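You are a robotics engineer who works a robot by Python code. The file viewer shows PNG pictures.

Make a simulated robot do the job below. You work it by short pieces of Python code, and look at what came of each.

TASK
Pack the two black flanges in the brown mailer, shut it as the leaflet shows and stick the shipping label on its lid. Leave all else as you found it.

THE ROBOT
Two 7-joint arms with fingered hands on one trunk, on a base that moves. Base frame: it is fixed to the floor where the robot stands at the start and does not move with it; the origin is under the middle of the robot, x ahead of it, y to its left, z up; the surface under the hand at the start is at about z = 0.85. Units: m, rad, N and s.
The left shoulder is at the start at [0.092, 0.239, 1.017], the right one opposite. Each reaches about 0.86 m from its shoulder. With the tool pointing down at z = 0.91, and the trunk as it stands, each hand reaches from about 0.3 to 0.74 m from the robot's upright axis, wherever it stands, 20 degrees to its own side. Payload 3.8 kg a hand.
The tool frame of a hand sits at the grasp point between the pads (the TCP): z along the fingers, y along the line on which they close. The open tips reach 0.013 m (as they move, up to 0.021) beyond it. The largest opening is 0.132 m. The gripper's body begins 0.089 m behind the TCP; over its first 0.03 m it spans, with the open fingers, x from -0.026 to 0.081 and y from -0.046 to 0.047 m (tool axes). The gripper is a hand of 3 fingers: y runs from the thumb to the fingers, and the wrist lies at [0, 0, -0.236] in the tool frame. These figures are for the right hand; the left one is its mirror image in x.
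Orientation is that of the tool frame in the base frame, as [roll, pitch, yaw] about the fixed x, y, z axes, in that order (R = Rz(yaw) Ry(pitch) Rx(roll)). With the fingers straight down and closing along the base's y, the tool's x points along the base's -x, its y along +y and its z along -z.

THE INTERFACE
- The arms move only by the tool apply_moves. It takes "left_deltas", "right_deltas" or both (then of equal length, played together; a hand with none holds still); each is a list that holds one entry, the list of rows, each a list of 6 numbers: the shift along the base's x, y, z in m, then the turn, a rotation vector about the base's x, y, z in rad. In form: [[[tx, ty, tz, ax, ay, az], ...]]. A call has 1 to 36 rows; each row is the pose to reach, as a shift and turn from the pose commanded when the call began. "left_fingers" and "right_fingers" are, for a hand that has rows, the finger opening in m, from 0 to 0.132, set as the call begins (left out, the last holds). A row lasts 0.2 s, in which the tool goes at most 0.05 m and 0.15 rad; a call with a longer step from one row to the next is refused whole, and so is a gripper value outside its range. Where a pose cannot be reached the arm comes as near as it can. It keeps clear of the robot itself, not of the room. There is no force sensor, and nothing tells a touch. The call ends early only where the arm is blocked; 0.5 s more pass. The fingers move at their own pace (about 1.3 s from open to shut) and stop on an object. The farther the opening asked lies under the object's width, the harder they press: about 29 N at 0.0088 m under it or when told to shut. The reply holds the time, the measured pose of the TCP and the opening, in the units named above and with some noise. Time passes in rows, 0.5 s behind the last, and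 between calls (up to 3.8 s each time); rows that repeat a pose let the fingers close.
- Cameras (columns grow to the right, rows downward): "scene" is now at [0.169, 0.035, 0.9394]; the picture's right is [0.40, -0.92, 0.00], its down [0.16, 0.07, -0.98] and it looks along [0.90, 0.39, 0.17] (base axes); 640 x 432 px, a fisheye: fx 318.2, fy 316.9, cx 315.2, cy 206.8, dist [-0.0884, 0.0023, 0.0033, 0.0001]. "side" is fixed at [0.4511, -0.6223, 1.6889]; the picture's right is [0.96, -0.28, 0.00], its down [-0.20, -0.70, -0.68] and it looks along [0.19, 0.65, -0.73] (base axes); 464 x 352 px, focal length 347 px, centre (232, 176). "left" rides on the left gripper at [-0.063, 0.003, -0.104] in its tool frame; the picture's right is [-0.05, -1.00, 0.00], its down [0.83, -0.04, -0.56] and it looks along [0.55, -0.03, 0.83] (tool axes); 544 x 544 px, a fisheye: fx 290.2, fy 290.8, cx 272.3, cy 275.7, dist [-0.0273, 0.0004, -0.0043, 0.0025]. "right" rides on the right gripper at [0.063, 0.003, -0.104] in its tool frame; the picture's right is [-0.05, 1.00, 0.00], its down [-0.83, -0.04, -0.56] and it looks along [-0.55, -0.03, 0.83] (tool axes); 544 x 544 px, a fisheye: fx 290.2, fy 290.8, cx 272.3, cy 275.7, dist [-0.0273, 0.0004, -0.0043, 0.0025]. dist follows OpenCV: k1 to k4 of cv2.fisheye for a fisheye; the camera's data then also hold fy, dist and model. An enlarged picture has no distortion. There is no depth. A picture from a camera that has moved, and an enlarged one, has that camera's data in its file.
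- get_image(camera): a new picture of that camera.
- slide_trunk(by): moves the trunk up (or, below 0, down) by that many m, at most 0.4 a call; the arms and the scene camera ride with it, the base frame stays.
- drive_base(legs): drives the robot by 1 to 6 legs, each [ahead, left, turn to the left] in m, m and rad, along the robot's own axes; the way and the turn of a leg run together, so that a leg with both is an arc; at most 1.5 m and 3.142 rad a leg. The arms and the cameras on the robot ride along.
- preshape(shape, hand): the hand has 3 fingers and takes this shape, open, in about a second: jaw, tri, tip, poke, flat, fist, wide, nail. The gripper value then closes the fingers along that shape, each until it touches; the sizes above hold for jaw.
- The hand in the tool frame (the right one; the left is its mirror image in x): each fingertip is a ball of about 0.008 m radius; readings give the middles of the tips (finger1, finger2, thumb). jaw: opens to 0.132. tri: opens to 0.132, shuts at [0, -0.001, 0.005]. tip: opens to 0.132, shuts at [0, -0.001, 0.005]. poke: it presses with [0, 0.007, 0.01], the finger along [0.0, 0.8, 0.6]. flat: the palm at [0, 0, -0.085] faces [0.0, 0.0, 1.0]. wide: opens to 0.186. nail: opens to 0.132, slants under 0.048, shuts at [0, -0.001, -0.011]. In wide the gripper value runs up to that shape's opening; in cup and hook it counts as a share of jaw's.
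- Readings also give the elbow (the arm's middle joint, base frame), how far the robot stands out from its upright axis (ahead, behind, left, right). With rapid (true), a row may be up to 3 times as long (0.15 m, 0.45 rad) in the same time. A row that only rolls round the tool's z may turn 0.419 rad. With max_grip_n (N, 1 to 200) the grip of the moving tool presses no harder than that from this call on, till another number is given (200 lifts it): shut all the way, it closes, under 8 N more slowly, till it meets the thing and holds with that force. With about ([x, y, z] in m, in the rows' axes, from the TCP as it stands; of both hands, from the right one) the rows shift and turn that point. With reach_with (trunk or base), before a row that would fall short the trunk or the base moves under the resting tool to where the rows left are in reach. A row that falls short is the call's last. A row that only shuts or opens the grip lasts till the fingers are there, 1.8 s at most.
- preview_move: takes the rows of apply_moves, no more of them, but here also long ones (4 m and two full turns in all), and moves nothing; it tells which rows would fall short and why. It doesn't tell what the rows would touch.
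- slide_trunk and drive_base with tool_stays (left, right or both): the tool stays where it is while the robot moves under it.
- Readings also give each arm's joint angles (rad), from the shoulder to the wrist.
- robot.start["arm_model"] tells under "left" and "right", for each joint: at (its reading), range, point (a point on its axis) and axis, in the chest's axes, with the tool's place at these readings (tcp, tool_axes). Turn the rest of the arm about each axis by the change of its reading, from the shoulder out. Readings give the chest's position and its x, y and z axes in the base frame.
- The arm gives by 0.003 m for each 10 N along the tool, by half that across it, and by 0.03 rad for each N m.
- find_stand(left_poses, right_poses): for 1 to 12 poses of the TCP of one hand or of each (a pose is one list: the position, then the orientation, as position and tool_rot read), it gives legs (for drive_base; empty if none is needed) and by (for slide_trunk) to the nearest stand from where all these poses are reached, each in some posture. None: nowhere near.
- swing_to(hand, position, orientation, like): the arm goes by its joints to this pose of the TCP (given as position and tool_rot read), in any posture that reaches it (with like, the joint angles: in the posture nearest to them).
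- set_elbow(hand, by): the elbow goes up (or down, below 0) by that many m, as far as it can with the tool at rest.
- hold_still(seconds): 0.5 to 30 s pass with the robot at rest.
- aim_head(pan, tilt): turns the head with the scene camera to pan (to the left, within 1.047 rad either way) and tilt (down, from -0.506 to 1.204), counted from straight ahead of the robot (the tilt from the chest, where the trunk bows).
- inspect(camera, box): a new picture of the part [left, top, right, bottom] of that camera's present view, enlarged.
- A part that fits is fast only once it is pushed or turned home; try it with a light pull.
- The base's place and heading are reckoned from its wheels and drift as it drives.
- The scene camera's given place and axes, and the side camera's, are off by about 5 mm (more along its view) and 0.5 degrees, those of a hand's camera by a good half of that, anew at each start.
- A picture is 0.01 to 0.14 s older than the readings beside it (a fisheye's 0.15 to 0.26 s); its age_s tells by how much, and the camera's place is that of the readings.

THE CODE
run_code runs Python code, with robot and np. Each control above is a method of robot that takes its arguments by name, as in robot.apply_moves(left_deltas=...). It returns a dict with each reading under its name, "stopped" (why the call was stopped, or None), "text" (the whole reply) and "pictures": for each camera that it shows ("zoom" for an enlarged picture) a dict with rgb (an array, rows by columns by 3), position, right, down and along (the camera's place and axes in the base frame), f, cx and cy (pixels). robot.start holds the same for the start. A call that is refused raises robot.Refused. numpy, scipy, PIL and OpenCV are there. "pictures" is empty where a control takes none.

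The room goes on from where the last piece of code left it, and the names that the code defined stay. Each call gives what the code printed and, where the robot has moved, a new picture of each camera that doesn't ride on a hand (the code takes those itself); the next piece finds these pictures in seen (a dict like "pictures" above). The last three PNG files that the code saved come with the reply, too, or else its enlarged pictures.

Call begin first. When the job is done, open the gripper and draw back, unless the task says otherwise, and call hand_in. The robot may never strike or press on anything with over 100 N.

Request:
begin()

```text
The code runs in /workdir/runs/start0.
clock: 0.0
left_position: [0.3079, 0.4074, 1.0954]
left_tool_rot: [3.14, 0.0, 3.141]
left_opening: 0.1322
left_shape: jaw
left_fingertips: [[-0.0116, 0.0742, 0.0046], [0.0117, 0.0745, 0.0044], [0.0003, -0.0754, 0.0039]]
left_joint angles: [1.276, 2.477, -0.314, 1.862, -0.712, 1.838, -1.269]
left_elbow: [0.0341, 0.4733, 1.2341]
right_position: [0.3722, -0.0066, 1.0755]
right_tool_rot: [-3.141, 0.0, 3.139]
right_opening: 0.132
right_shape: jaw
right_fingertips: [[0.0116, 0.074, 0.0054], [-0.0123, 0.073, 0.0049], [0.0003, -0.0754, 0.0039]]
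right_joint angles: [2.436, 0.735, -0.901, 1.724, 2.08, -2.011, 0.166]
right_elbow: [0.3892, -0.2722, 1.1715]
trunk travel left (down, up): [-0.325, 0.157]
robot x, y, heading: [-0.0024, 0.0008, -0.002]
stands out: [0.459, 0.283, 0.55, 0.336]
chest position: [0.0504, 0.0007, 1.0242]
chest axes: [[0.8578, 0.0, -0.514], [0.0, 1.0, 0.0], [0.514, 0.0, 0.8578]]
head pan, tilt: [0.41, -0.175]
at 0 s; pictures: scene, side
```

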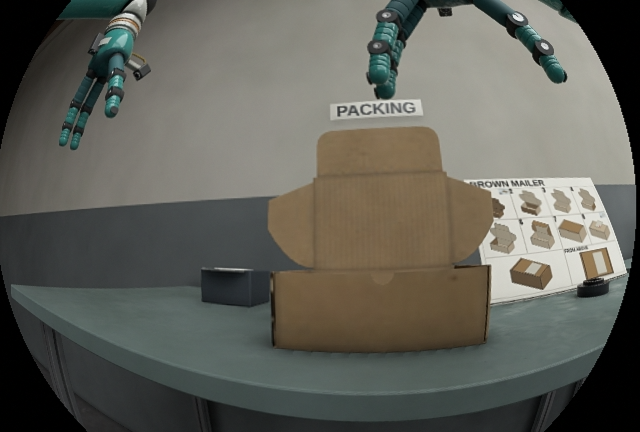

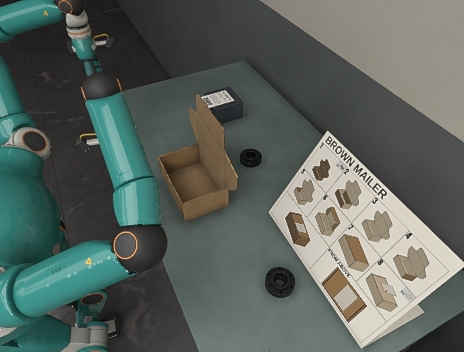

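```python
from PIL import Image
import numpy as np, json
print(robot.start.keys())
print(json.dumps(robot.start['arm_model'],default=str)[:3000])
def save(p,name,scale=1):
    im=Image.fromarray(np.asarray(p['rgb']).astype(np.uint8))
    if scale!=1: im=im.resize((int(im.width*scale),int(im.height*scale)),Image.LANCZOS)
    im.save(name)
r=robot.inspect(camera='side',box=[260,120,464,352]); save(r['pictures']['zoom'],'a.png'); print(r['pictures']['zoom']['rgb'].shape)
r=robot.inspect(camera='scene',box=[460,165,640,315]); save(r['pictures']['zoom'],'b.png')
r=robot.inspect(camera='side',box=[140,80,280,230]); save(r['pictures']['zoom'],'c.png')
print(r['text'])
```

```text
dict_keys(['stopped', 'text', 'clock', 'left_position', 'left_tool_rot', 'left_opening', 'left_shape', 'left_fingertips', 'left_joint angles', 'left_elbow', 'right_position', 'right_tool_rot', 'right_opening', 'right_shape', 'right_fingertips', 'right_joint angles', 'right_elbow', 'trunk travel left (down, up)', 'robot x, y, heading', 'stands out', 'chest position', 'chest axes', 'head pan, tilt', 'pictures', 'arm_model'])
{"left": {"at": [1.27653, 2.47592, -0.31433, 1.86174, -0.71175, 1.8387, -1.26833], "range": [[-1.15192, 2.96706], [-0.40143, 2.56563], [-2.56563, 2.56563], [0.03491, 2.51327], [-2.86234, 2.86234], [-2.00713, 2.00713], [-3.00197, 3.00197]], "point": [[0.02, 0.1739, 0.0], [0.0395, 0.2386, 0.0138], [-0.0131, 0.3099, 0.0526], [-0.1206, 0.4739, 0.1682], [-0.0694, 0.4667, 0.2534], [0.0628, 0.4086, 0.3952], [0.0911, 0.4086, 0.348]], "axis": [[0.0, -0.9553, -0.2955], [0.29, -0.2828, 0.9143], [0.5444, -0.737, -0.4006], [0.6589, 0.6713, -0.3394], [-0.6535, 0.2873, -0.7003], [0.2555, 0.9546, 0.1532], [-0.5141, 0.0, 0.8577]], "slides": [false, false, false, false, false, false, false], "tcp": [0.1843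, 0.4086, 0.1924], "tool_axes": [[-0.8577, 0.0, -0.5141], [0.0, 1.0, 0.0], [0.5141, 0.0, -0.8577]]}, "right": {"at": [2.43665, 0.73513, -0.90111, 1.72491, 2.08008, -2.0101, 0.16563], "range": [[-1.15192, 2.96706], [-0.40143, 2.56563], [-2.56563, 2.56563], [0.03491, 2.51327], [-2.86234, 2.86234], [-2.00713, 2.00713], [-3.00197, 3.00197]], "point": [[0.02, -0.1739, 0.0], [0.0332, -0.2323, 0.0343], [0.0901, -0.2515, 0.1102], [0.215, -0.2705, 0.2995], [0.1981, -0.1874, 0.3518], [0.1281, -0.0067, 0.4104], [0.1564, -0.0067, 0.3632]], "axis": [[0.0, -0.9553, 0.2955], [0.7616, -0.1915, -0.6191], [0.5876, -0.1986, 0.7844], [-0.7667, -0.4465, 0.4614], [-0.3457, 0.8926, 0.2893], [0.8461, 0.1633, 0.5074], [0.5142, 0.0007, -0.8577]], "slides": [false, false, false, false, false, false, false], "tcp": [0.2497, -0.0065, 0.2077], "tool_axes": [[-0.8577, 0.0016, -0.5142], [0.001, 1.0, 0.0014], [0.5142, 0.0007, -0.8577]]}}
(352, 464, 3)
2.35 times; it has an f, cx and cy of its own
at 0 s; pictures: a.png, b.png, c.png
```

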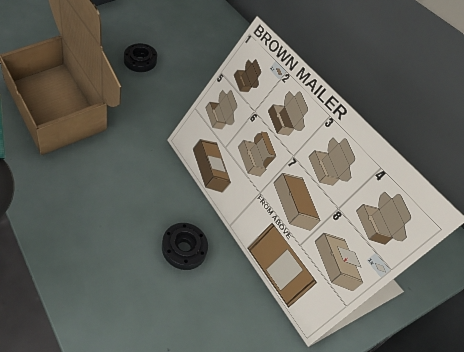

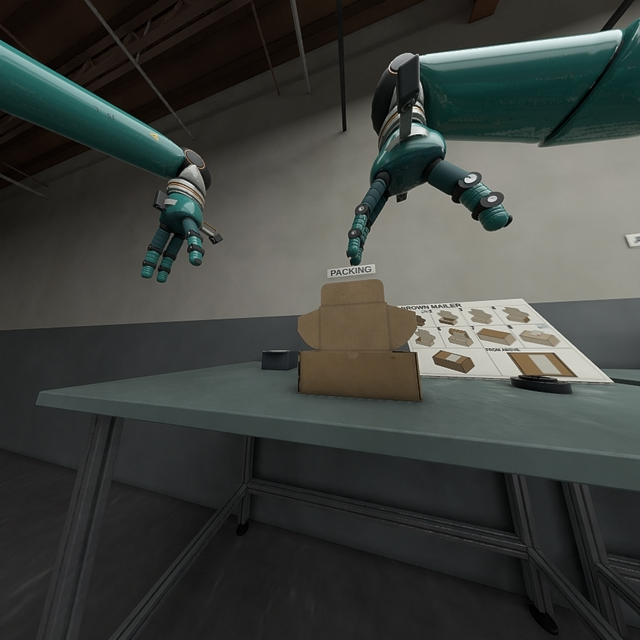

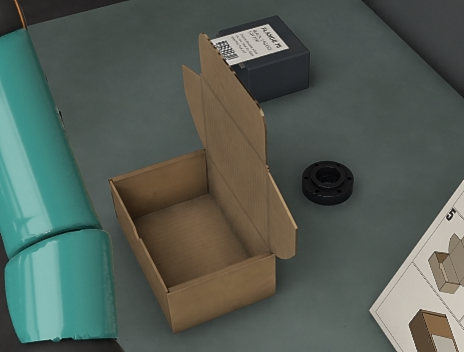

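```python
r=robot.inspect(camera='scene',box=[475,175,625,300]); save(r['pictures']['zoom'],'a.png'); print(r['text'])
r=robot.inspect(camera='side',box=[190,75,255,130]); save(r['pictures']['zoom'],'b.png',2);print(r['text'])
r=robot.get_image(camera='right'); save(r['pictures']['right'],'c.png');print(r['text'])
print({k:v for k,v in r['pictures']['right'].items() if k!='rgb'})
```

```text
0.86 times; it has an f, cx and cy of its own
6.40 times; it has an f, cx and cy of its own
taken
{'position': array([ 0.3096, -0.0028,  1.1787]), 'right': array([0.0542, 0.9986, 0.0011]), 'down': array([ 0.8299, -0.0457,  0.5559]), 'along': array([ 0.5551, -0.0292, -0.8312]), 'f': 290.2, 'cx': 272.3, 'cy': 275.7, 'fy': 290.8, 'dist': array([-0.0273,  0.0004, -0.0043,  0.0025]), 'model': 'fisheye', 'age_s': 0.192}
at 0 s; pictures: a.png, b.png, c.png
```

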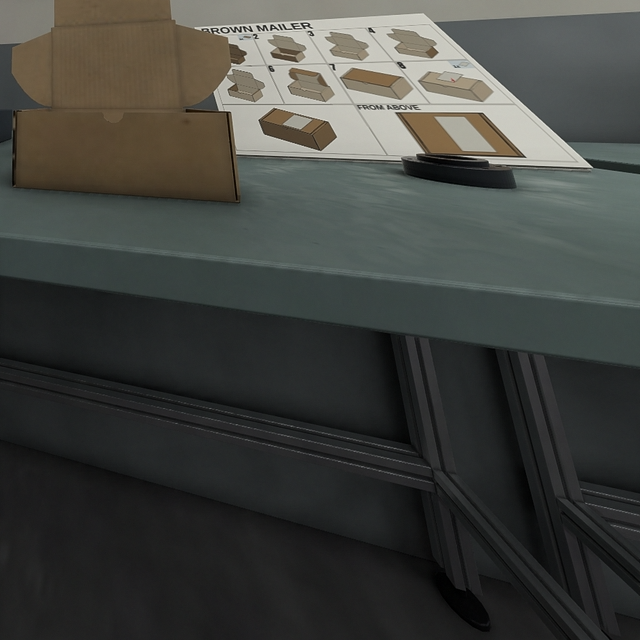

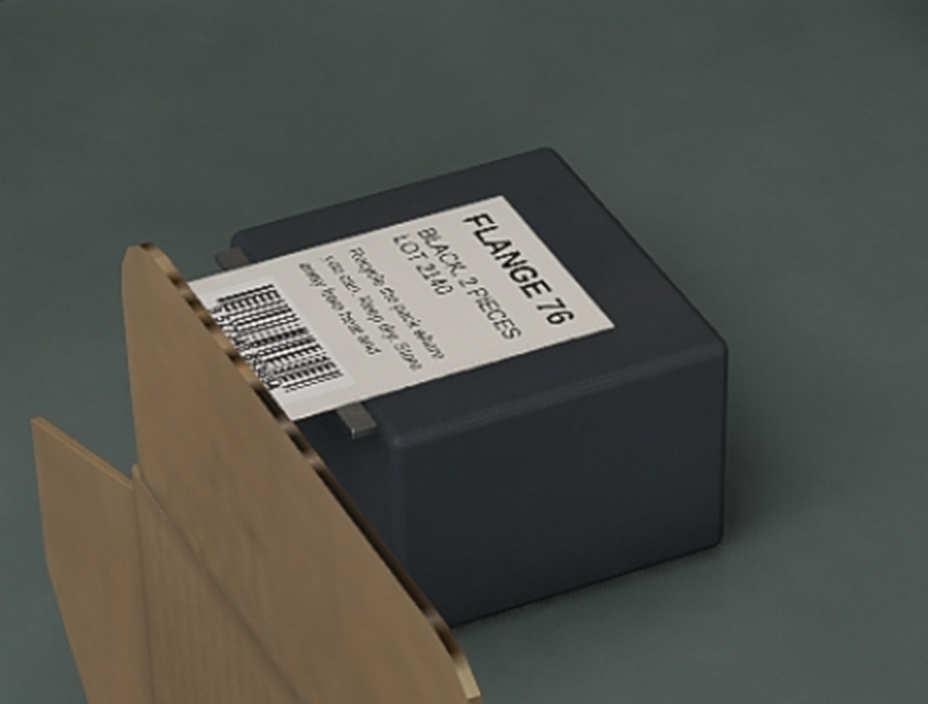

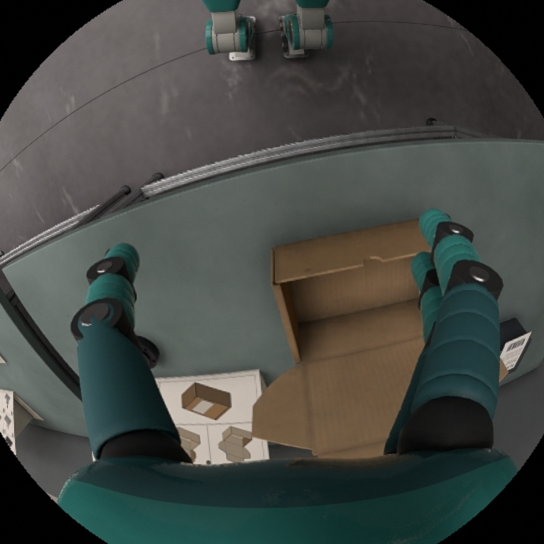

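```python
r=robot.aim_head(pan=-0.35,tilt=-0.05)
print(r['text'])
r=robot.get_image(camera='scene'); save(r['pictures']['scene'],'a.png')
```

```text
clock: 1.5
left_position: [0.3079, 0.4074, 1.0954]
left_tool_rot: [3.14, 0.0, 3.141]
left_opening: 0.1322
left_shape: jaw
left_fingertips: [[-0.0116, 0.0742, 0.0046], [0.0117, 0.0745, 0.0044], [0.0003, -0.0754, 0.0039]]
left_joint angles: [1.276, 2.477, -0.314, 1.862, -0.712, 1.84, -1.269]
left_elbow: [0.0341, 0.4733, 1.2341]
right_position: [0.3722, -0.0066, 1.0755]
right_tool_rot: [-3.141, 0.0, 3.139]
right_opening: 0.132
right_shape: jaw
right_fingertips: [[0.0116, 0.074, 0.0054], [-0.0123, 0.073, 0.0049], [0.0003, -0.0754, 0.0039]]
right_joint angles: [2.436, 0.735, -0.901, 1.724, 2.08, -2.011, 0.166]
right_elbow: [0.3904, -0.2679, 1.1694]
trunk travel left (down, up): [-0.325, 0.157]
robot x, y, heading: [-0.0024, 0.0008, -0.002]
stands out: [0.459, 0.283, 0.55, 0.336]
chest position: [0.0504, 0.0007, 1.0242]
chest axes: [[0.8578, 0.0, -0.5141], [0.0, 1.0, 0.0], [0.5141, 0.0, 0.8578]]
head pan, tilt: [-0.353, 0.0]
cut short: leg 1
at 2 s; pictures: scene, side, a.png
```

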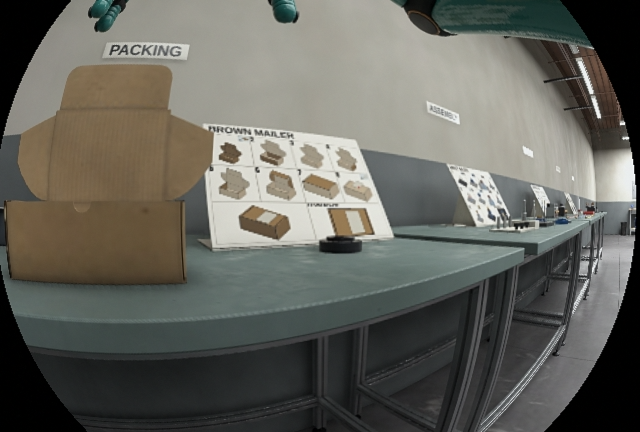

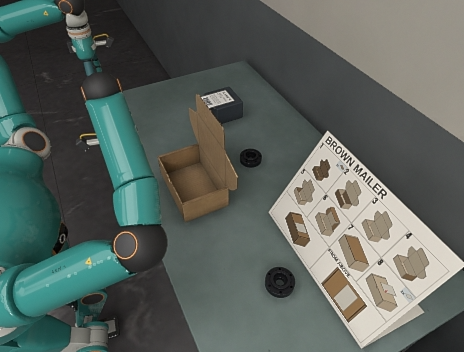

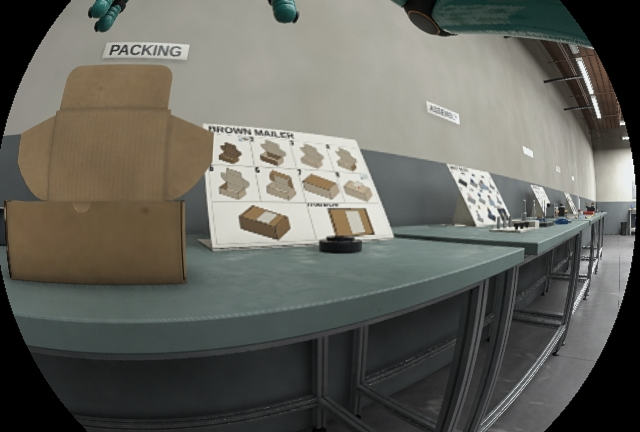

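```python
r=robot.inspect(camera='scene',box=[205,122,295,205]); save(r['pictures']['zoom'],'a.png',1.5); print(r['text'])
r=robot.inspect(camera='scene',box=[290,128,380,210]); save(r['pictures']['zoom'],'b.png',1.5); print(r['text'])
r=robot.inspect(camera='scene',box=[225,180,385,260]); save(r['pictures']['zoom'],'c.png',1.5); print(r['text'])
```

```text
6.40 times; it has an f, cx and cy of its own
6.82 times; it has an f, cx and cy of its own
3.84 times; it has an f, cx and cy of its own
at 2 s; pictures: a.png, b.png, c.png
```

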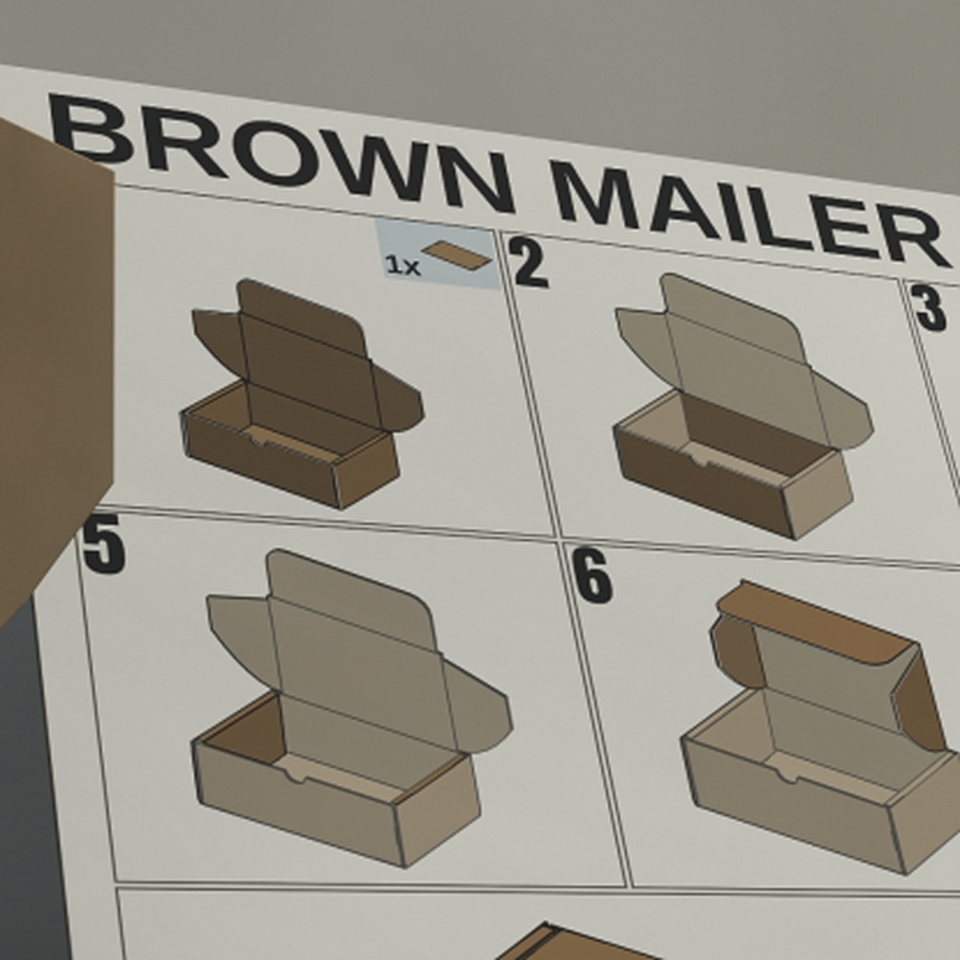

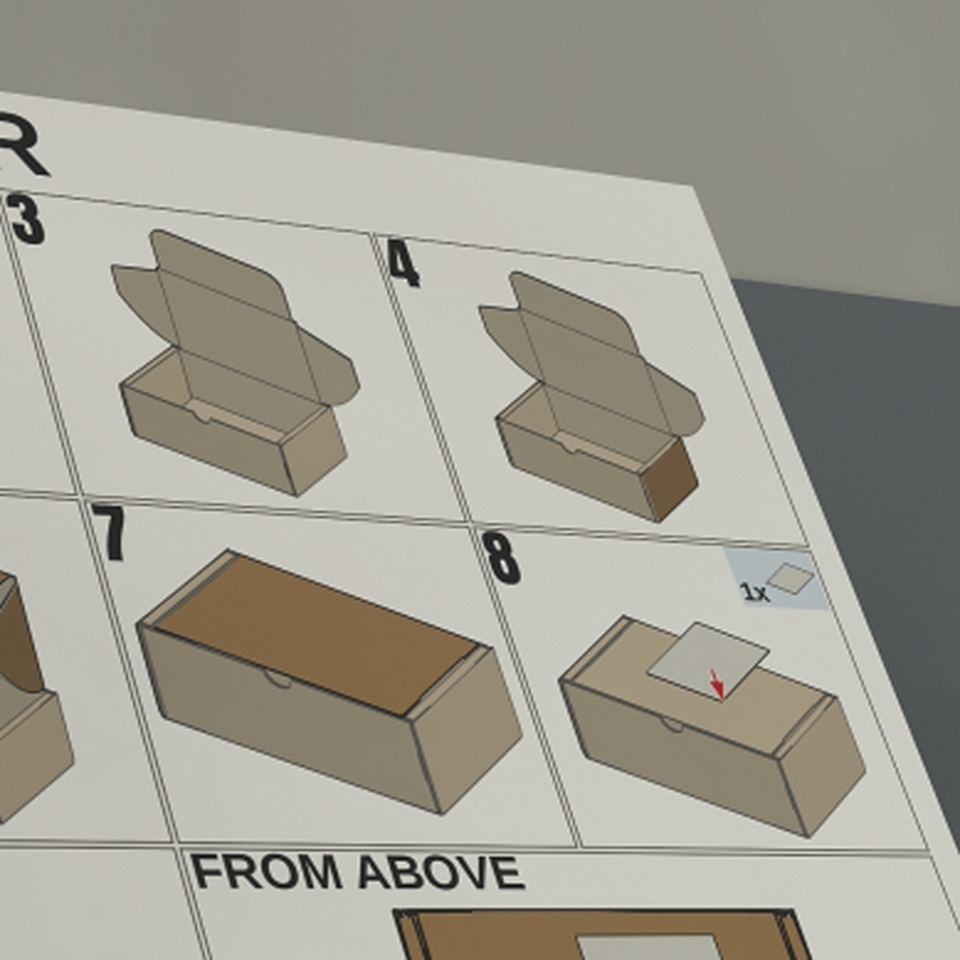

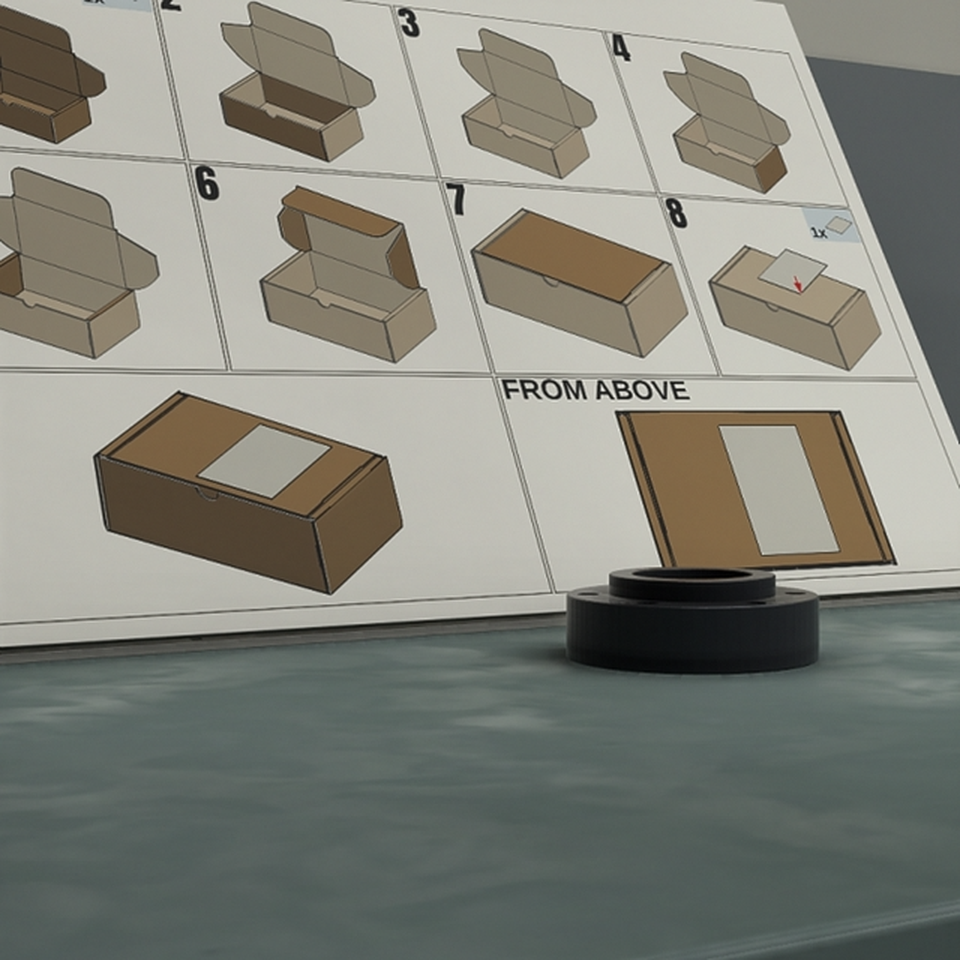

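```python
import cv2
from PIL import ImageDraw
from scipy.spatial.transform import Rotation as Rot
from scipy.optimize import least_squares
np.set_printoptions(precision=4,suppress=True,linewidth=150)
def camR(p): return np.stack([np.array(p['right']),np.array(p['down']),np.array(p['along'])],1)
def ray(p,u,v):
    fx=p['f']; fy=p.get('fy',fx) or fx
    x=(u-p['cx'])/fx; y=(v-p['cy'])/fy
    if p.get('model')=='fisheye':
        k=p['dist']; td=np.hypot(x,y); t=td
        for _ in range(30):
            t=t-(t*(1+k[0]*t**2+k[1]*t**4+k[2]*t**6+k[3]*t**8)-td)/(1+3*k[0]*t**2+5*k[1]*t**4+7*k[2]*t**6+9*k[3]*t**8)
        d=np.array([np.sin(t)*x/max(td,1e-9),np.sin(t)*y/max(td,1e-9),np.cos(t)])
    else: d=np.array([x,y,1.0])
    d=camR(p)@d
    return np.array(p['position'],float),d/np.linalg.norm(d)
def proj(p,X):
    X=np.atleast_2d(np.array(X,float)); c=(X-np.array(p['position']))@camR(p)
    fx=p['f']; fy=p.get('fy',fx) or fx
    if p.get('model')=='fisheye':
        k=p['dist']; rr=np.hypot(c[:,0],c[:,1]); t=np.arctan2(rr,c[:,2])
        td=t*(1+k[0]*t**2+k[1]*t**4+k[2]*t**6+k[3]*t**8); s=td/np.maximum(rr,1e-9)
        return np.stack([p['cx']+fx*c[:,0]*s,p['cy']+fy*c[:,1]*s],1)
    return np.stack([p['cx']+fx*c[:,0]/c[:,2],p['cy']+fy*c[:,1]/c[:,2]],1)
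def onz(p,u,v,z):
    o,d=ray(p,u,v); return o+d*(z-o[2])/d[2]
def tri(*obs):
    A=np.zeros((3,3));b=np.zeros(3);rs=[]
    for p,u,v in obs:
        o,d=ray(p,u,v);M=np.eye(3)-np.outer(d,d);A+=M;b+=M@o;rs.append((o,M))
    X=np.linalg.solve(A,b)
    return X,np.array([np.linalg.norm(M@(X-o)) for o,M in rs])
P={}
def zoom(cam,box,key,fn=None,scale=1):
    r=robot.inspect(camera=cam,box=[int(b) for b in box]); p=r['pictures']['zoom']; P[key]=p
    if fn: save(p,fn,scale)
    return p
def shot(cam,key,fn=None,scale=1):
    r=robot.get_image(camera=cam); p=r['pictures'][cam]; P[key]=p
    if fn: save(p,fn,scale)
    return p
robot.aim_head(pan=0.35,tilt=0.0)
zoom('side',[145,85,255,230],'s1','a.png',2)
zoom('scene',[230,50,500,320],'h1','b.png',1.5)
zoom('right',[240,200,500,470],'r1','c.png',1.5)
for k in ['s1','h1','r1']: print({a:b for a,b in P[k].items() if a!='rgb'},P[k]['rgb'].shape)
```

```text
{'position': array([ 0.4511, -0.6223,  1.6889]), 'right': array([ 0.96  , -0.2799,  0.    ]), 'down': array([-0.2048, -0.7025, -0.6815]), 'along': array([ 0.1908,  0.6543, -0.7318]), 'f': 842.2, 'cx': 309.7, 'cy': 220.9, 'age_s': 0.024} (352, 464, 3)
{'position': array([0.1764, 0.0322, 0.9235]), 'right': array([ 0.3433, -0.9392,  0.    ]), 'down': array([-0.0009, -0.0003, -1.    ]), 'along': array([ 0.9392,  0.3433, -0.0009]), 'f': 565.5, 'cx': 182.8, 'cy': 383.7, 'age_s': 0.225} (640, 640, 3)
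{'position': array([ 0.3096, -0.0028,  1.1787]), 'right': array([0.0543, 0.9986, 0.0011]), 'down': array([ 0.8299, -0.0457,  0.5559]), 'along': array([ 0.5551, -0.0293, -0.8313]), 'f': 356.7, 'cx': 50.5, 'cy': 126.0, 'age_s': 0.203} (544, 544, 3)
at 3 s; pictures: scene, side, a.png, b.png, c.png
```

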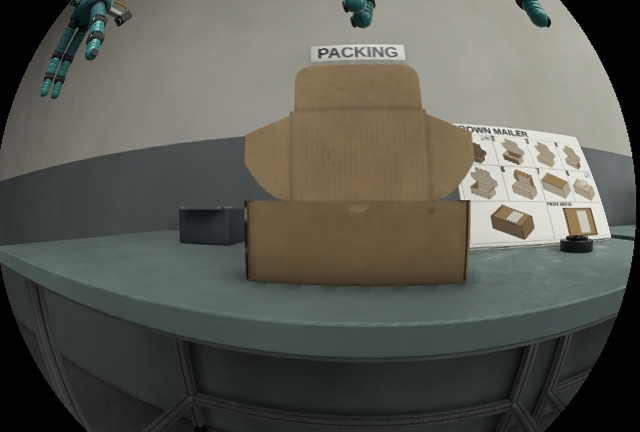

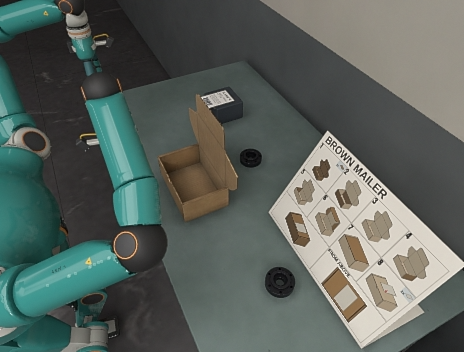

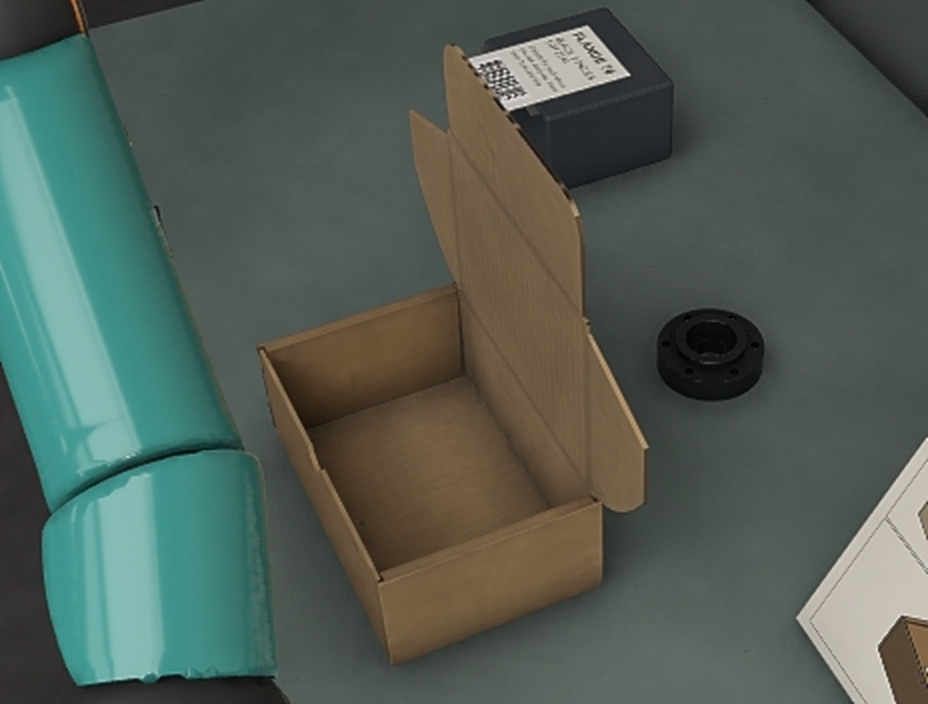

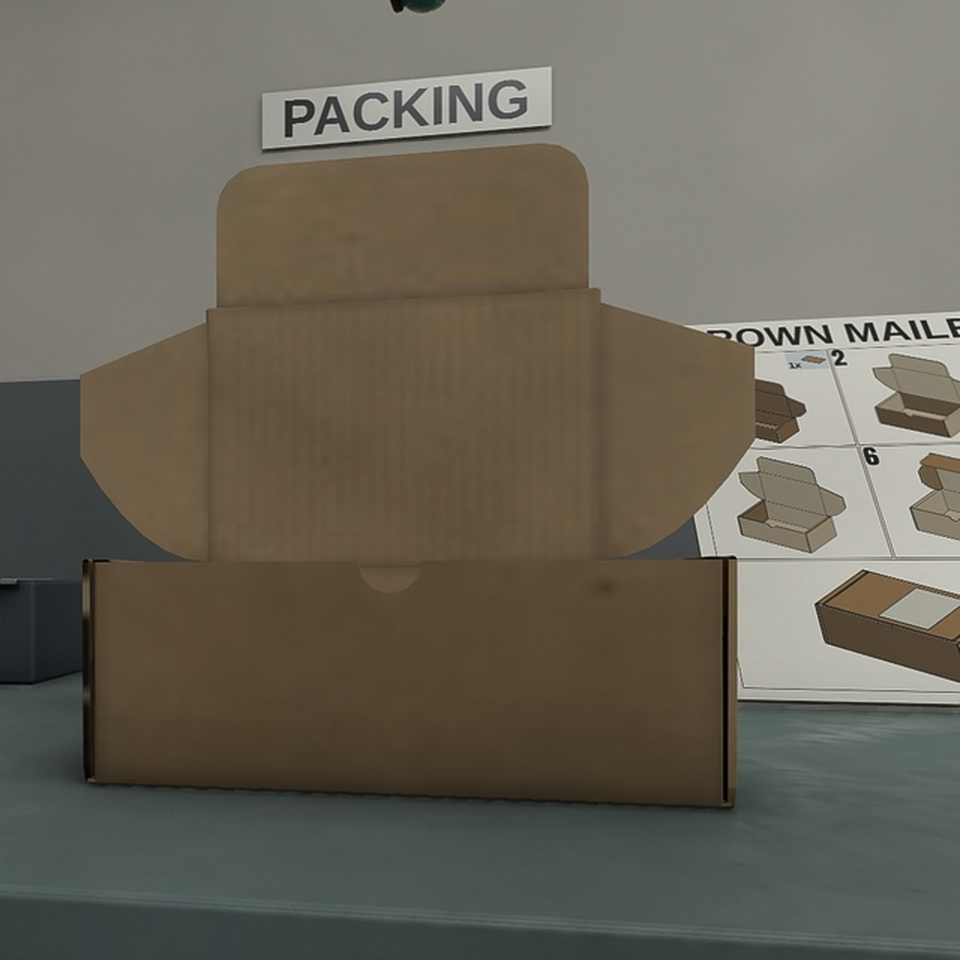

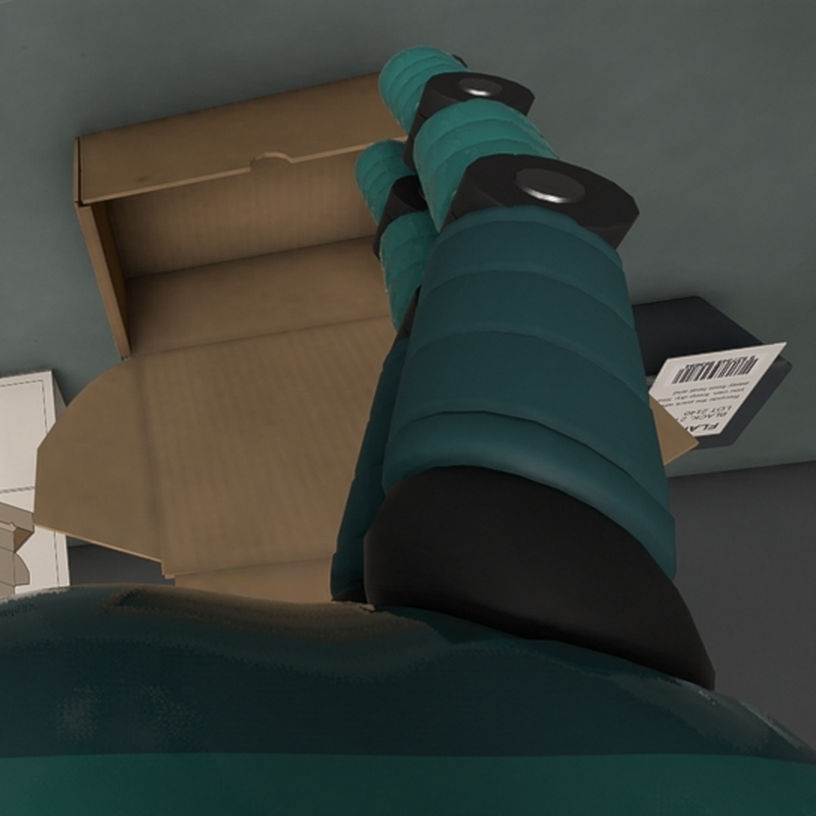

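```python
s,h,r1=P['s1'],P['h1'],P['r1']
S=lambda u,v:(s,u/2,v/2); H=lambda u,v:(h,u/1.5,v/1.5); R1=lambda u,v:(r1,u/1.5,v/1.5)
pts={
'FRtop':[S(381,580),H(735,558),R1(76,205)],
'FRbot':[S(391,664),H(734,806),R1(76,138)],
'FLtop':[S(261,348),H(84,560)],
'FLbot':[S(275,424),H(86,781)],
'BRtop':[S(601,501),R1(123,358)],
'lidR':[S(587,319),H(600,289),R1(163,576)],
'lidL':[S(449,131),H(207,309)],
'wingRtop':[S(647,447),H(754,347),R1(34,526)],
'wingLtop':[S(412,111),H(80,375),R1(697,444)],
'notch':[S(322,468),H(420,566),R1(291,160)],
}
for k,o in pts.items(): print(k,*tri(*o))
print('BRbot',onz(s,602/2,583/2,0.85))
print('FRbot',onz(s,391/2,664/2,0.85), onz(h,734/1.5,806/1.5,0.85))
print('flange far',onz(s,711/2,338/2,0.875))
sd=seen['side']
print('flange near',onz(sd,280,279,0.875))
print('disp',onz(s,672/2,154/2,0.85),onz(s,553/2,192/2,0.85))
print('leaflet',onz(sd,269,211,0.85),onz(sd,362,349,0.85),onz(sd,425,312,0.85))
print('table',onz(sd,245,61,0.85),onz(sd,123,91,0.85),onz(sd,198,350,0.85))
```

```text
FRtop [ 0.4872 -0.0121  0.9301] [0.0022 0.0021 0.0005]
FRbot [ 0.4856 -0.012   0.85  ] [0.0015 0.0019 0.0008]
FLtop [0.4482 0.2055 0.928 ] [0.0015 0.0015]
FLbot [0.4479 0.2079 0.8486] [0.0026 0.0026]
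BRtop [0.6252 0.0146 0.9275] [0.0005 0.0005]
lidR [0.6221 0.0253 1.0645] [0.0022 0.0008 0.0015]
lidL [0.5863 0.2187 1.063 ] [0.0015 0.0015]
wingRtop [ 0.6353 -0.0438  1.0326] [0.0004 0.0004 0.0003]
wingLtop [0.5748 0.2886 1.0311] [0.001  0.0021 0.0011]
notch [0.4675 0.0943 0.9266] [0.0044 0.0089 0.0125]
BRbot [0.6252 0.0139 0.85  ]
FRbot [ 0.4854 -0.0102  0.85  ] [ 0.4798 -0.0125  0.85  ]
flange far [0.7527 0.1828 0.875 ]
flange near [ 0.6801 -0.2677  0.875 ]
disp [0.7998 0.4214 0.85  ] [0.6949 0.4012 0.85  ]
leaflet [ 0.7367 -0.0422  0.85  ] [ 0.8021 -0.4665  0.85  ] [ 0.9924 -0.4349  0.85  ]
table [0.9398 0.8315 0.85  ] [0.361  0.7358 0.85  ] [ 0.4464 -0.3649  0.85  ]
at 3 s; pictures: none, as the robot has not moved
```

```python
r=robot.slide_trunk(by=0.15); print(r['text'])
r=robot.aim_head(pan=0.2,tilt=0.4); print(r['text'])
print(robot.find_stand(left_poses=[[0.753,0.183,0.865,3.1416,0,0]]) if True else '')
```

```text
clock: 5.4
left_position: [0.3101, 0.4089, 1.2451]
left_tool_rot: [3.14, -0.003, 3.141]
left_opening: 0.1322
left_shape: jaw
left_fingertips: [[-0.0116, 0.0742, 0.0046], [0.0117, 0.0745, 0.0044], [0.0003, -0.0754, 0.0039]]
left_joint angles: [0.316, 2.264, 0.248, 1.691, -0.813, 1.824, -1.22]
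left_elbow: [0.0358, 0.4851, 1.3867]
right_position: [0.3745, -0.0064, 1.2227]
right_tool_rot: [-3.14, -0.004, 3.139]
right_opening: 0.132
right_shape: jaw
right_fingertips: [[0.0116, 0.074, 0.0054], [-0.0123, 0.073, 0.0049], [0.0003, -0.0754, 0.0039]]
right_joint angles: [2.018, 0.632, -0.909, 1.541, 1.95, -2.011, -0.063]
right_elbow: [0.3283, -0.2721, 1.3241]
trunk travel left (down, up): [-0.475, 0.007]
robot x, y, heading: [-0.0022, 0.0008, -0.002]
stands out: [0.425, 0.28, 0.562, 0.338]
chest position: [-0.0091, 0.0001, 1.178]
chest axes: [[0.9873, -0.0002, -0.159], [0.0001, 1.0, -0.0003], [0.159, 0.0003, 0.9873]]
head pan, tilt: [0.351, 0.002]
clock: 6.7
left_position: [0.3082, 0.4085, 1.2436]
left_tool_rot: [3.14, -0.001, 3.141]
left_opening: 0.1322
left_shape: jaw
left_fingertips: [[-0.0116, 0.0742, 0.0046], [0.0117, 0.0745, 0.0044], [0.0003, -0.0754, 0.0039]]
left_joint angles: [0.319, 2.26, 0.246, 1.693, -0.815, 1.826, -1.218]
left_elbow: [0.0354, 0.4847, 1.3859]
right_position: [0.3716, -0.0071, 1.2246]
right_tool_rot: [-3.141, 0.001, 3.139]
right_opening: 0.132
right_shape: jaw
right_fingertips: [[0.0116, 0.074, 0.0054], [-0.0123, 0.073, 0.0049], [0.0003, -0.0754, 0.0039]]
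right_joint angles: [2.019, 0.634, -0.909, 1.543, 1.95, -2.011, -0.061]
right_elbow: [0.3279, -0.2707, 1.3226]
trunk travel left (down, up): [-0.475, 0.007]
robot x, y, heading: [-0.0024, 0.0008, -0.002]
stands out: [0.423, 0.28, 0.563, 0.338]
chest position: [-0.0112, -0.0003, 1.1782]
chest axes: [[0.9876, 0.0, -0.157], [0.0, 1.0, 0.0], [0.157, 0.0, 0.9876]]
head pan, tilt: [0.201, 0.401]
{'stopped': None, 'text': 'legs: [[0.225, 0.0, 0.0]]\nby: -0.1', 'legs': [[0.225, 0.0, 0.0]], 'by': -0.1, 'pictures': {}}
at 7 s; pictures: scene, side
```

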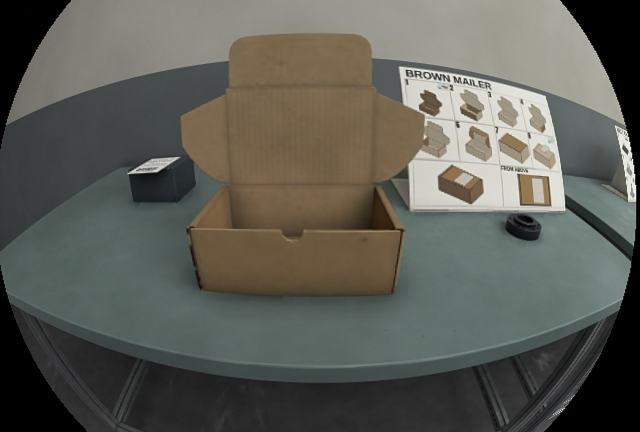

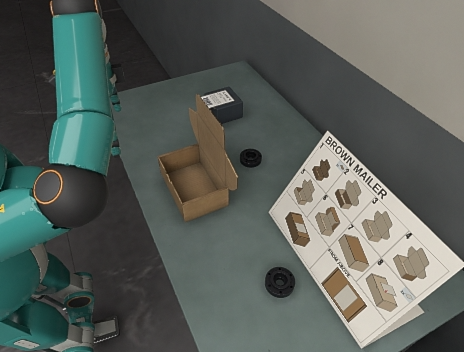

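```python
print({k:v for k,v in seen['scene'].items() if k!='rgb'})
zoom('side',[310,255,380,330],'lf','a.png',2)
zoom('scene',[165,20,440,310],'h2','b.png',1.5)
zoom('scene',[120,145,200,210],'h3','c.png',1.5)
r=robot.preview_move(left_deltas=[[[0.1,0,0,0,0,0],[0.1,0,0,0,0,-1.5],[0.1,0,0,0,0,-3.0]]]); print(r['text'])
r=robot.preview_move(left_deltas=[[[0.1,0,0,0,0,0],[0.1,0,0,0,0,1.5],[0.1,0,0,0,0,3.0]]]); print(r['text'],r.keys())
```

```text
{'position': array([0.2021, 0.0191, 1.0683]), 'right': array([ 0.1985, -0.9801,  0.    ]), 'down': array([-0.3822, -0.0774, -0.9208]), 'along': array([ 0.9025,  0.1828, -0.3899]), 'f': 318.2, 'cx': 315.2, 'cy': 206.8, 'fy': 316.9, 'dist': array([-0.0884,  0.0023,  0.0033,  0.0001]), 'model': 'fisheye', 'age_s': 0.226}
left hand would fall short: row 3 (row 3: joint 6, 7 at its end (1 is at the shoulder); short by 0.001 m and 1.204 rad; another posture of the arm reaches the last pose; with reach_with the robot looks for a place from which the rows are in reach)
left fingertips at the last pose, as now bent (base frame): [[0.407, 0.334, 1.24], [0.43, 0.337, 1.24], [0.398, 0.483, 1.241]]
every row is in reach
left fingertips at the last pose, as now bent (base frame): [[0.386, 0.337, 1.24], [0.41, 0.334, 1.24], [0.419, 0.483, 1.241]] dict_keys(['stopped', 'text', 'every row is in reach', 'left fingertips at the last pose, as now bent (base frame)', 'pictures'])
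at 7 s; pictures: scene, side, a.png, b.png, c.png
```

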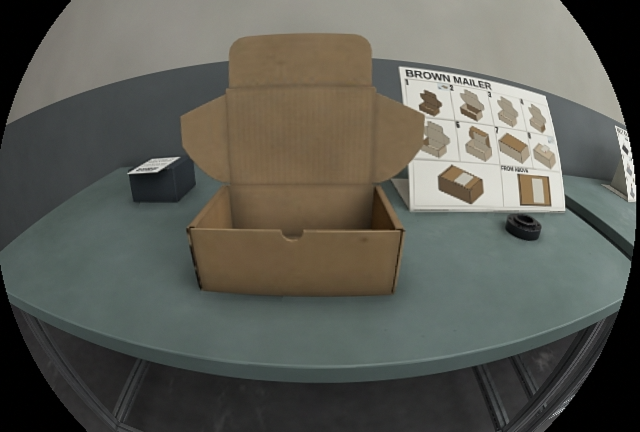

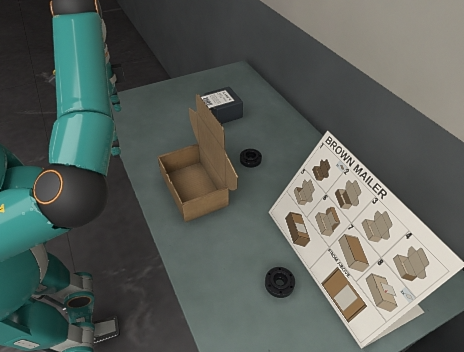

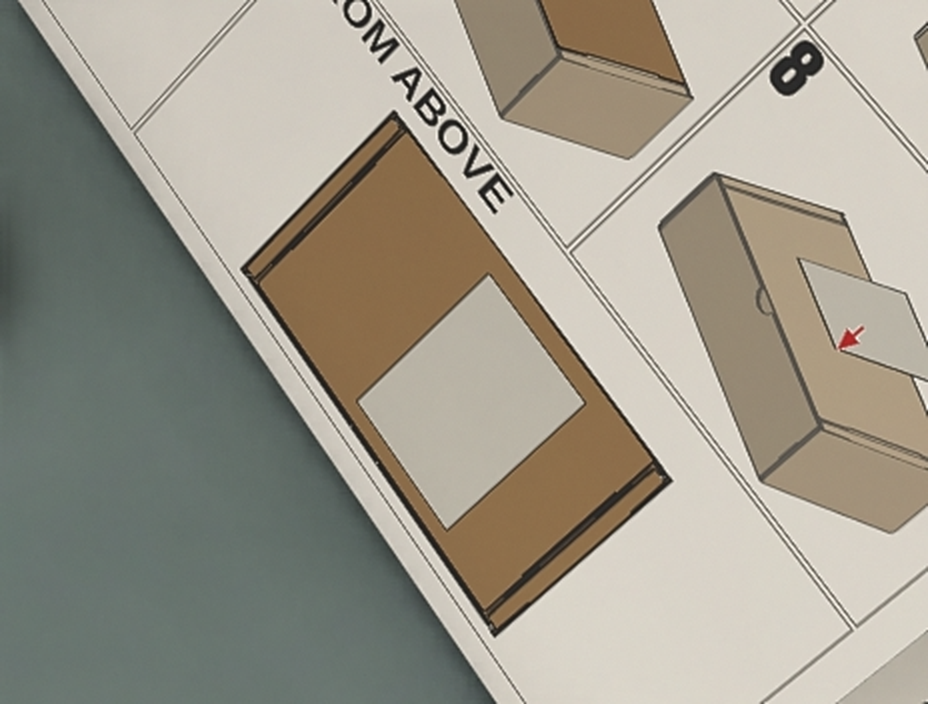

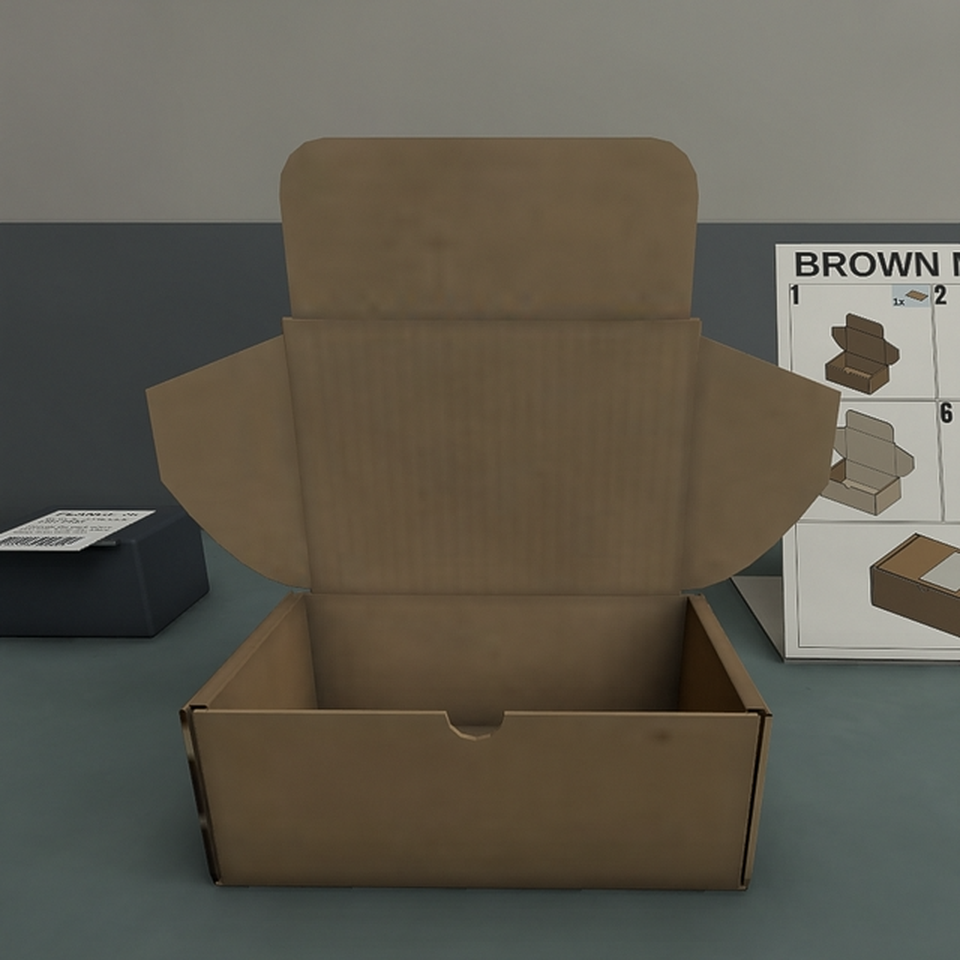

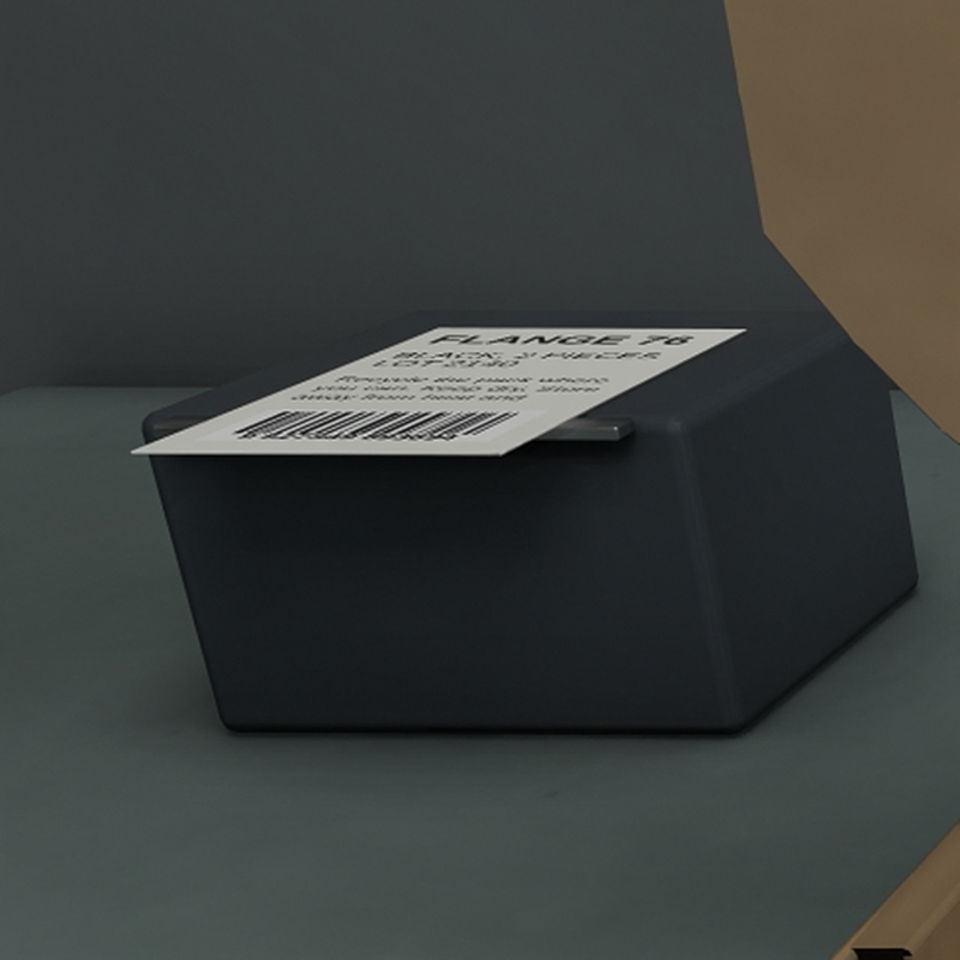

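```python
Hm=cv2.getPerspectiveTransform(np.float32([[394,112],[672,481],[495,635],[241,269]]),np.float32([[0.141,0.111],[0.141,-0.111],[0,-0.111],[0,0.111]]))
print(cv2.perspectiveTransform(np.float32([[[489,273],[586,404],[447,531],[356,402],[403,128],[655,463]]]),Hm))
h2,h3=P['h2'],P['h3']
H3=lambda u,v:(h3,u/1.5,v/1.5)
print('label farL',tri(H3(440,328),S(587,25)),'farR',tri(H3(746,329),S(630,77)))
for uv in [(440,328),(746,329),(500,456),(132,453),(625,428)]: print(onz(*H3(*uv),0.918))
for uv in [(228,731),(742,736),(918,586)]: print(onz(*H3(*uv),0.85))

AM=robot.start['arm_model']
def chest(st):
    return np.array(st['chest position']),np.array(st['chest axes']).T
def fk_chest(hand,q):
    m=AM[hand]; R=np.eye(3); t=np.zeros(3); pts=[]
    for i in range(7):
        a=np.array(m['axis'][i]); a=a/np.linalg.norm(a); p=np.array(m['point'][i])
        pts.append(R@p+t)
        Ri=Rot.from_rotvec(a*(q[i]-m['at'][i])).as_matrix()
        t=R@(p-Ri@p)+t; R=R@Ri
    return R@np.array(m['tcp'])+t, R@np.array(m['tool_axes']).T, np.array(pts)
def fk(hand,q,ch):
    p,R,pts=fk_chest(hand,q); c,C=ch
    return C@p+c,C@R,pts@C.T+c
st=robot.hold_still(seconds=0.5)
def RR(e): return Rot.from_euler('xyz',e).as_matrix()
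for hd in ['left','right']:
    p,R,pts=fk(hd,st[hd+'_joint angles'],chest(st))
    print(hd,p,st[hd+'_position'],Rot.from_matrix(R).as_euler('xyz'),st[hd+'_tool_rot']); print(pts, st[hd+'_elbow'])
```

```text
[[[ 0.1282  0.0187]
  [ 0.1278 -0.0589]
  [ 0.0127 -0.0592]
  [ 0.0123  0.0183]
  [ 0.1395  0.1017]
  [ 0.1394 -0.1   ]]]
label farL (array([0.7564, 0.5192, 0.9179]), array([0.0002, 0.0002])) farR (array([0.7696, 0.4417, 0.9176]), array([0.001, 0.001]))
[0.7564 0.5193 0.918 ]
[0.7706 0.4433 0.918 ]
[0.6574 0.4226 0.918 ]
[0.644  0.5001 0.918 ]
[0.6821 0.4114 0.918 ]
[0.6549 0.5073 0.85  ]
[0.6751 0.392  0.85  ]
[0.7774 0.4116 0.85  ]
left [0.3078 0.4084 1.2449] [0.3082, 0.4085, 1.2437] [ 3.1407 -0.0031 -3.1414] [3.14, -0.001, 3.141]
[[0.0086 0.1736 1.1751]
 [0.015  0.2423 1.175 ]
 [0.0131 0.3175 1.2358]
 [0.0354 0.4858 1.3874]
 [0.1246 0.4759 1.4307]
 [0.3086 0.4082 1.4813]
 [0.3084 0.4083 1.4262]] [0.0354, 0.4847, 1.3859]
right [ 0.3726 -0.0075  1.2246] [0.3716, -0.007, 1.2248] [-3.1408  0.0016  3.1377] [-3.141, 0.001, 3.139]
[[ 0.0086 -0.1742  1.1751]
 [ 0.0311 -0.2346  1.1997]
 [ 0.1199 -0.2532  1.2334]
 [ 0.3279 -0.2696  1.3244]
 [ 0.3604 -0.1901  1.3748]
 [ 0.3722 -0.0073  1.4609]
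 [ 0.3723 -0.0074  1.4059]] [0.3279, -0.2707, 1.3226]
at 7 s; pictures: scene, side
```

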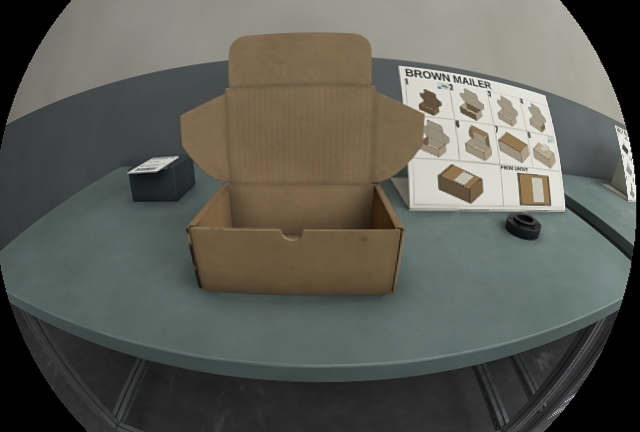

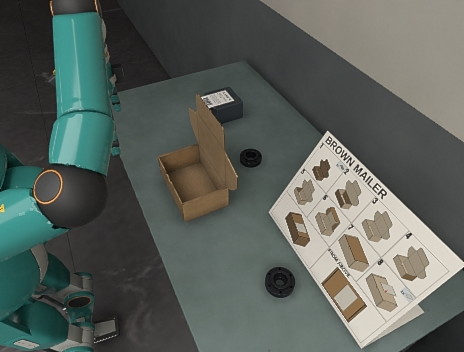

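```python
shot('left','l0','a.png',1.5); shot('right','r0','b.png',1.5)
```

```text
at 7 s; pictures: a.png, b.png
```

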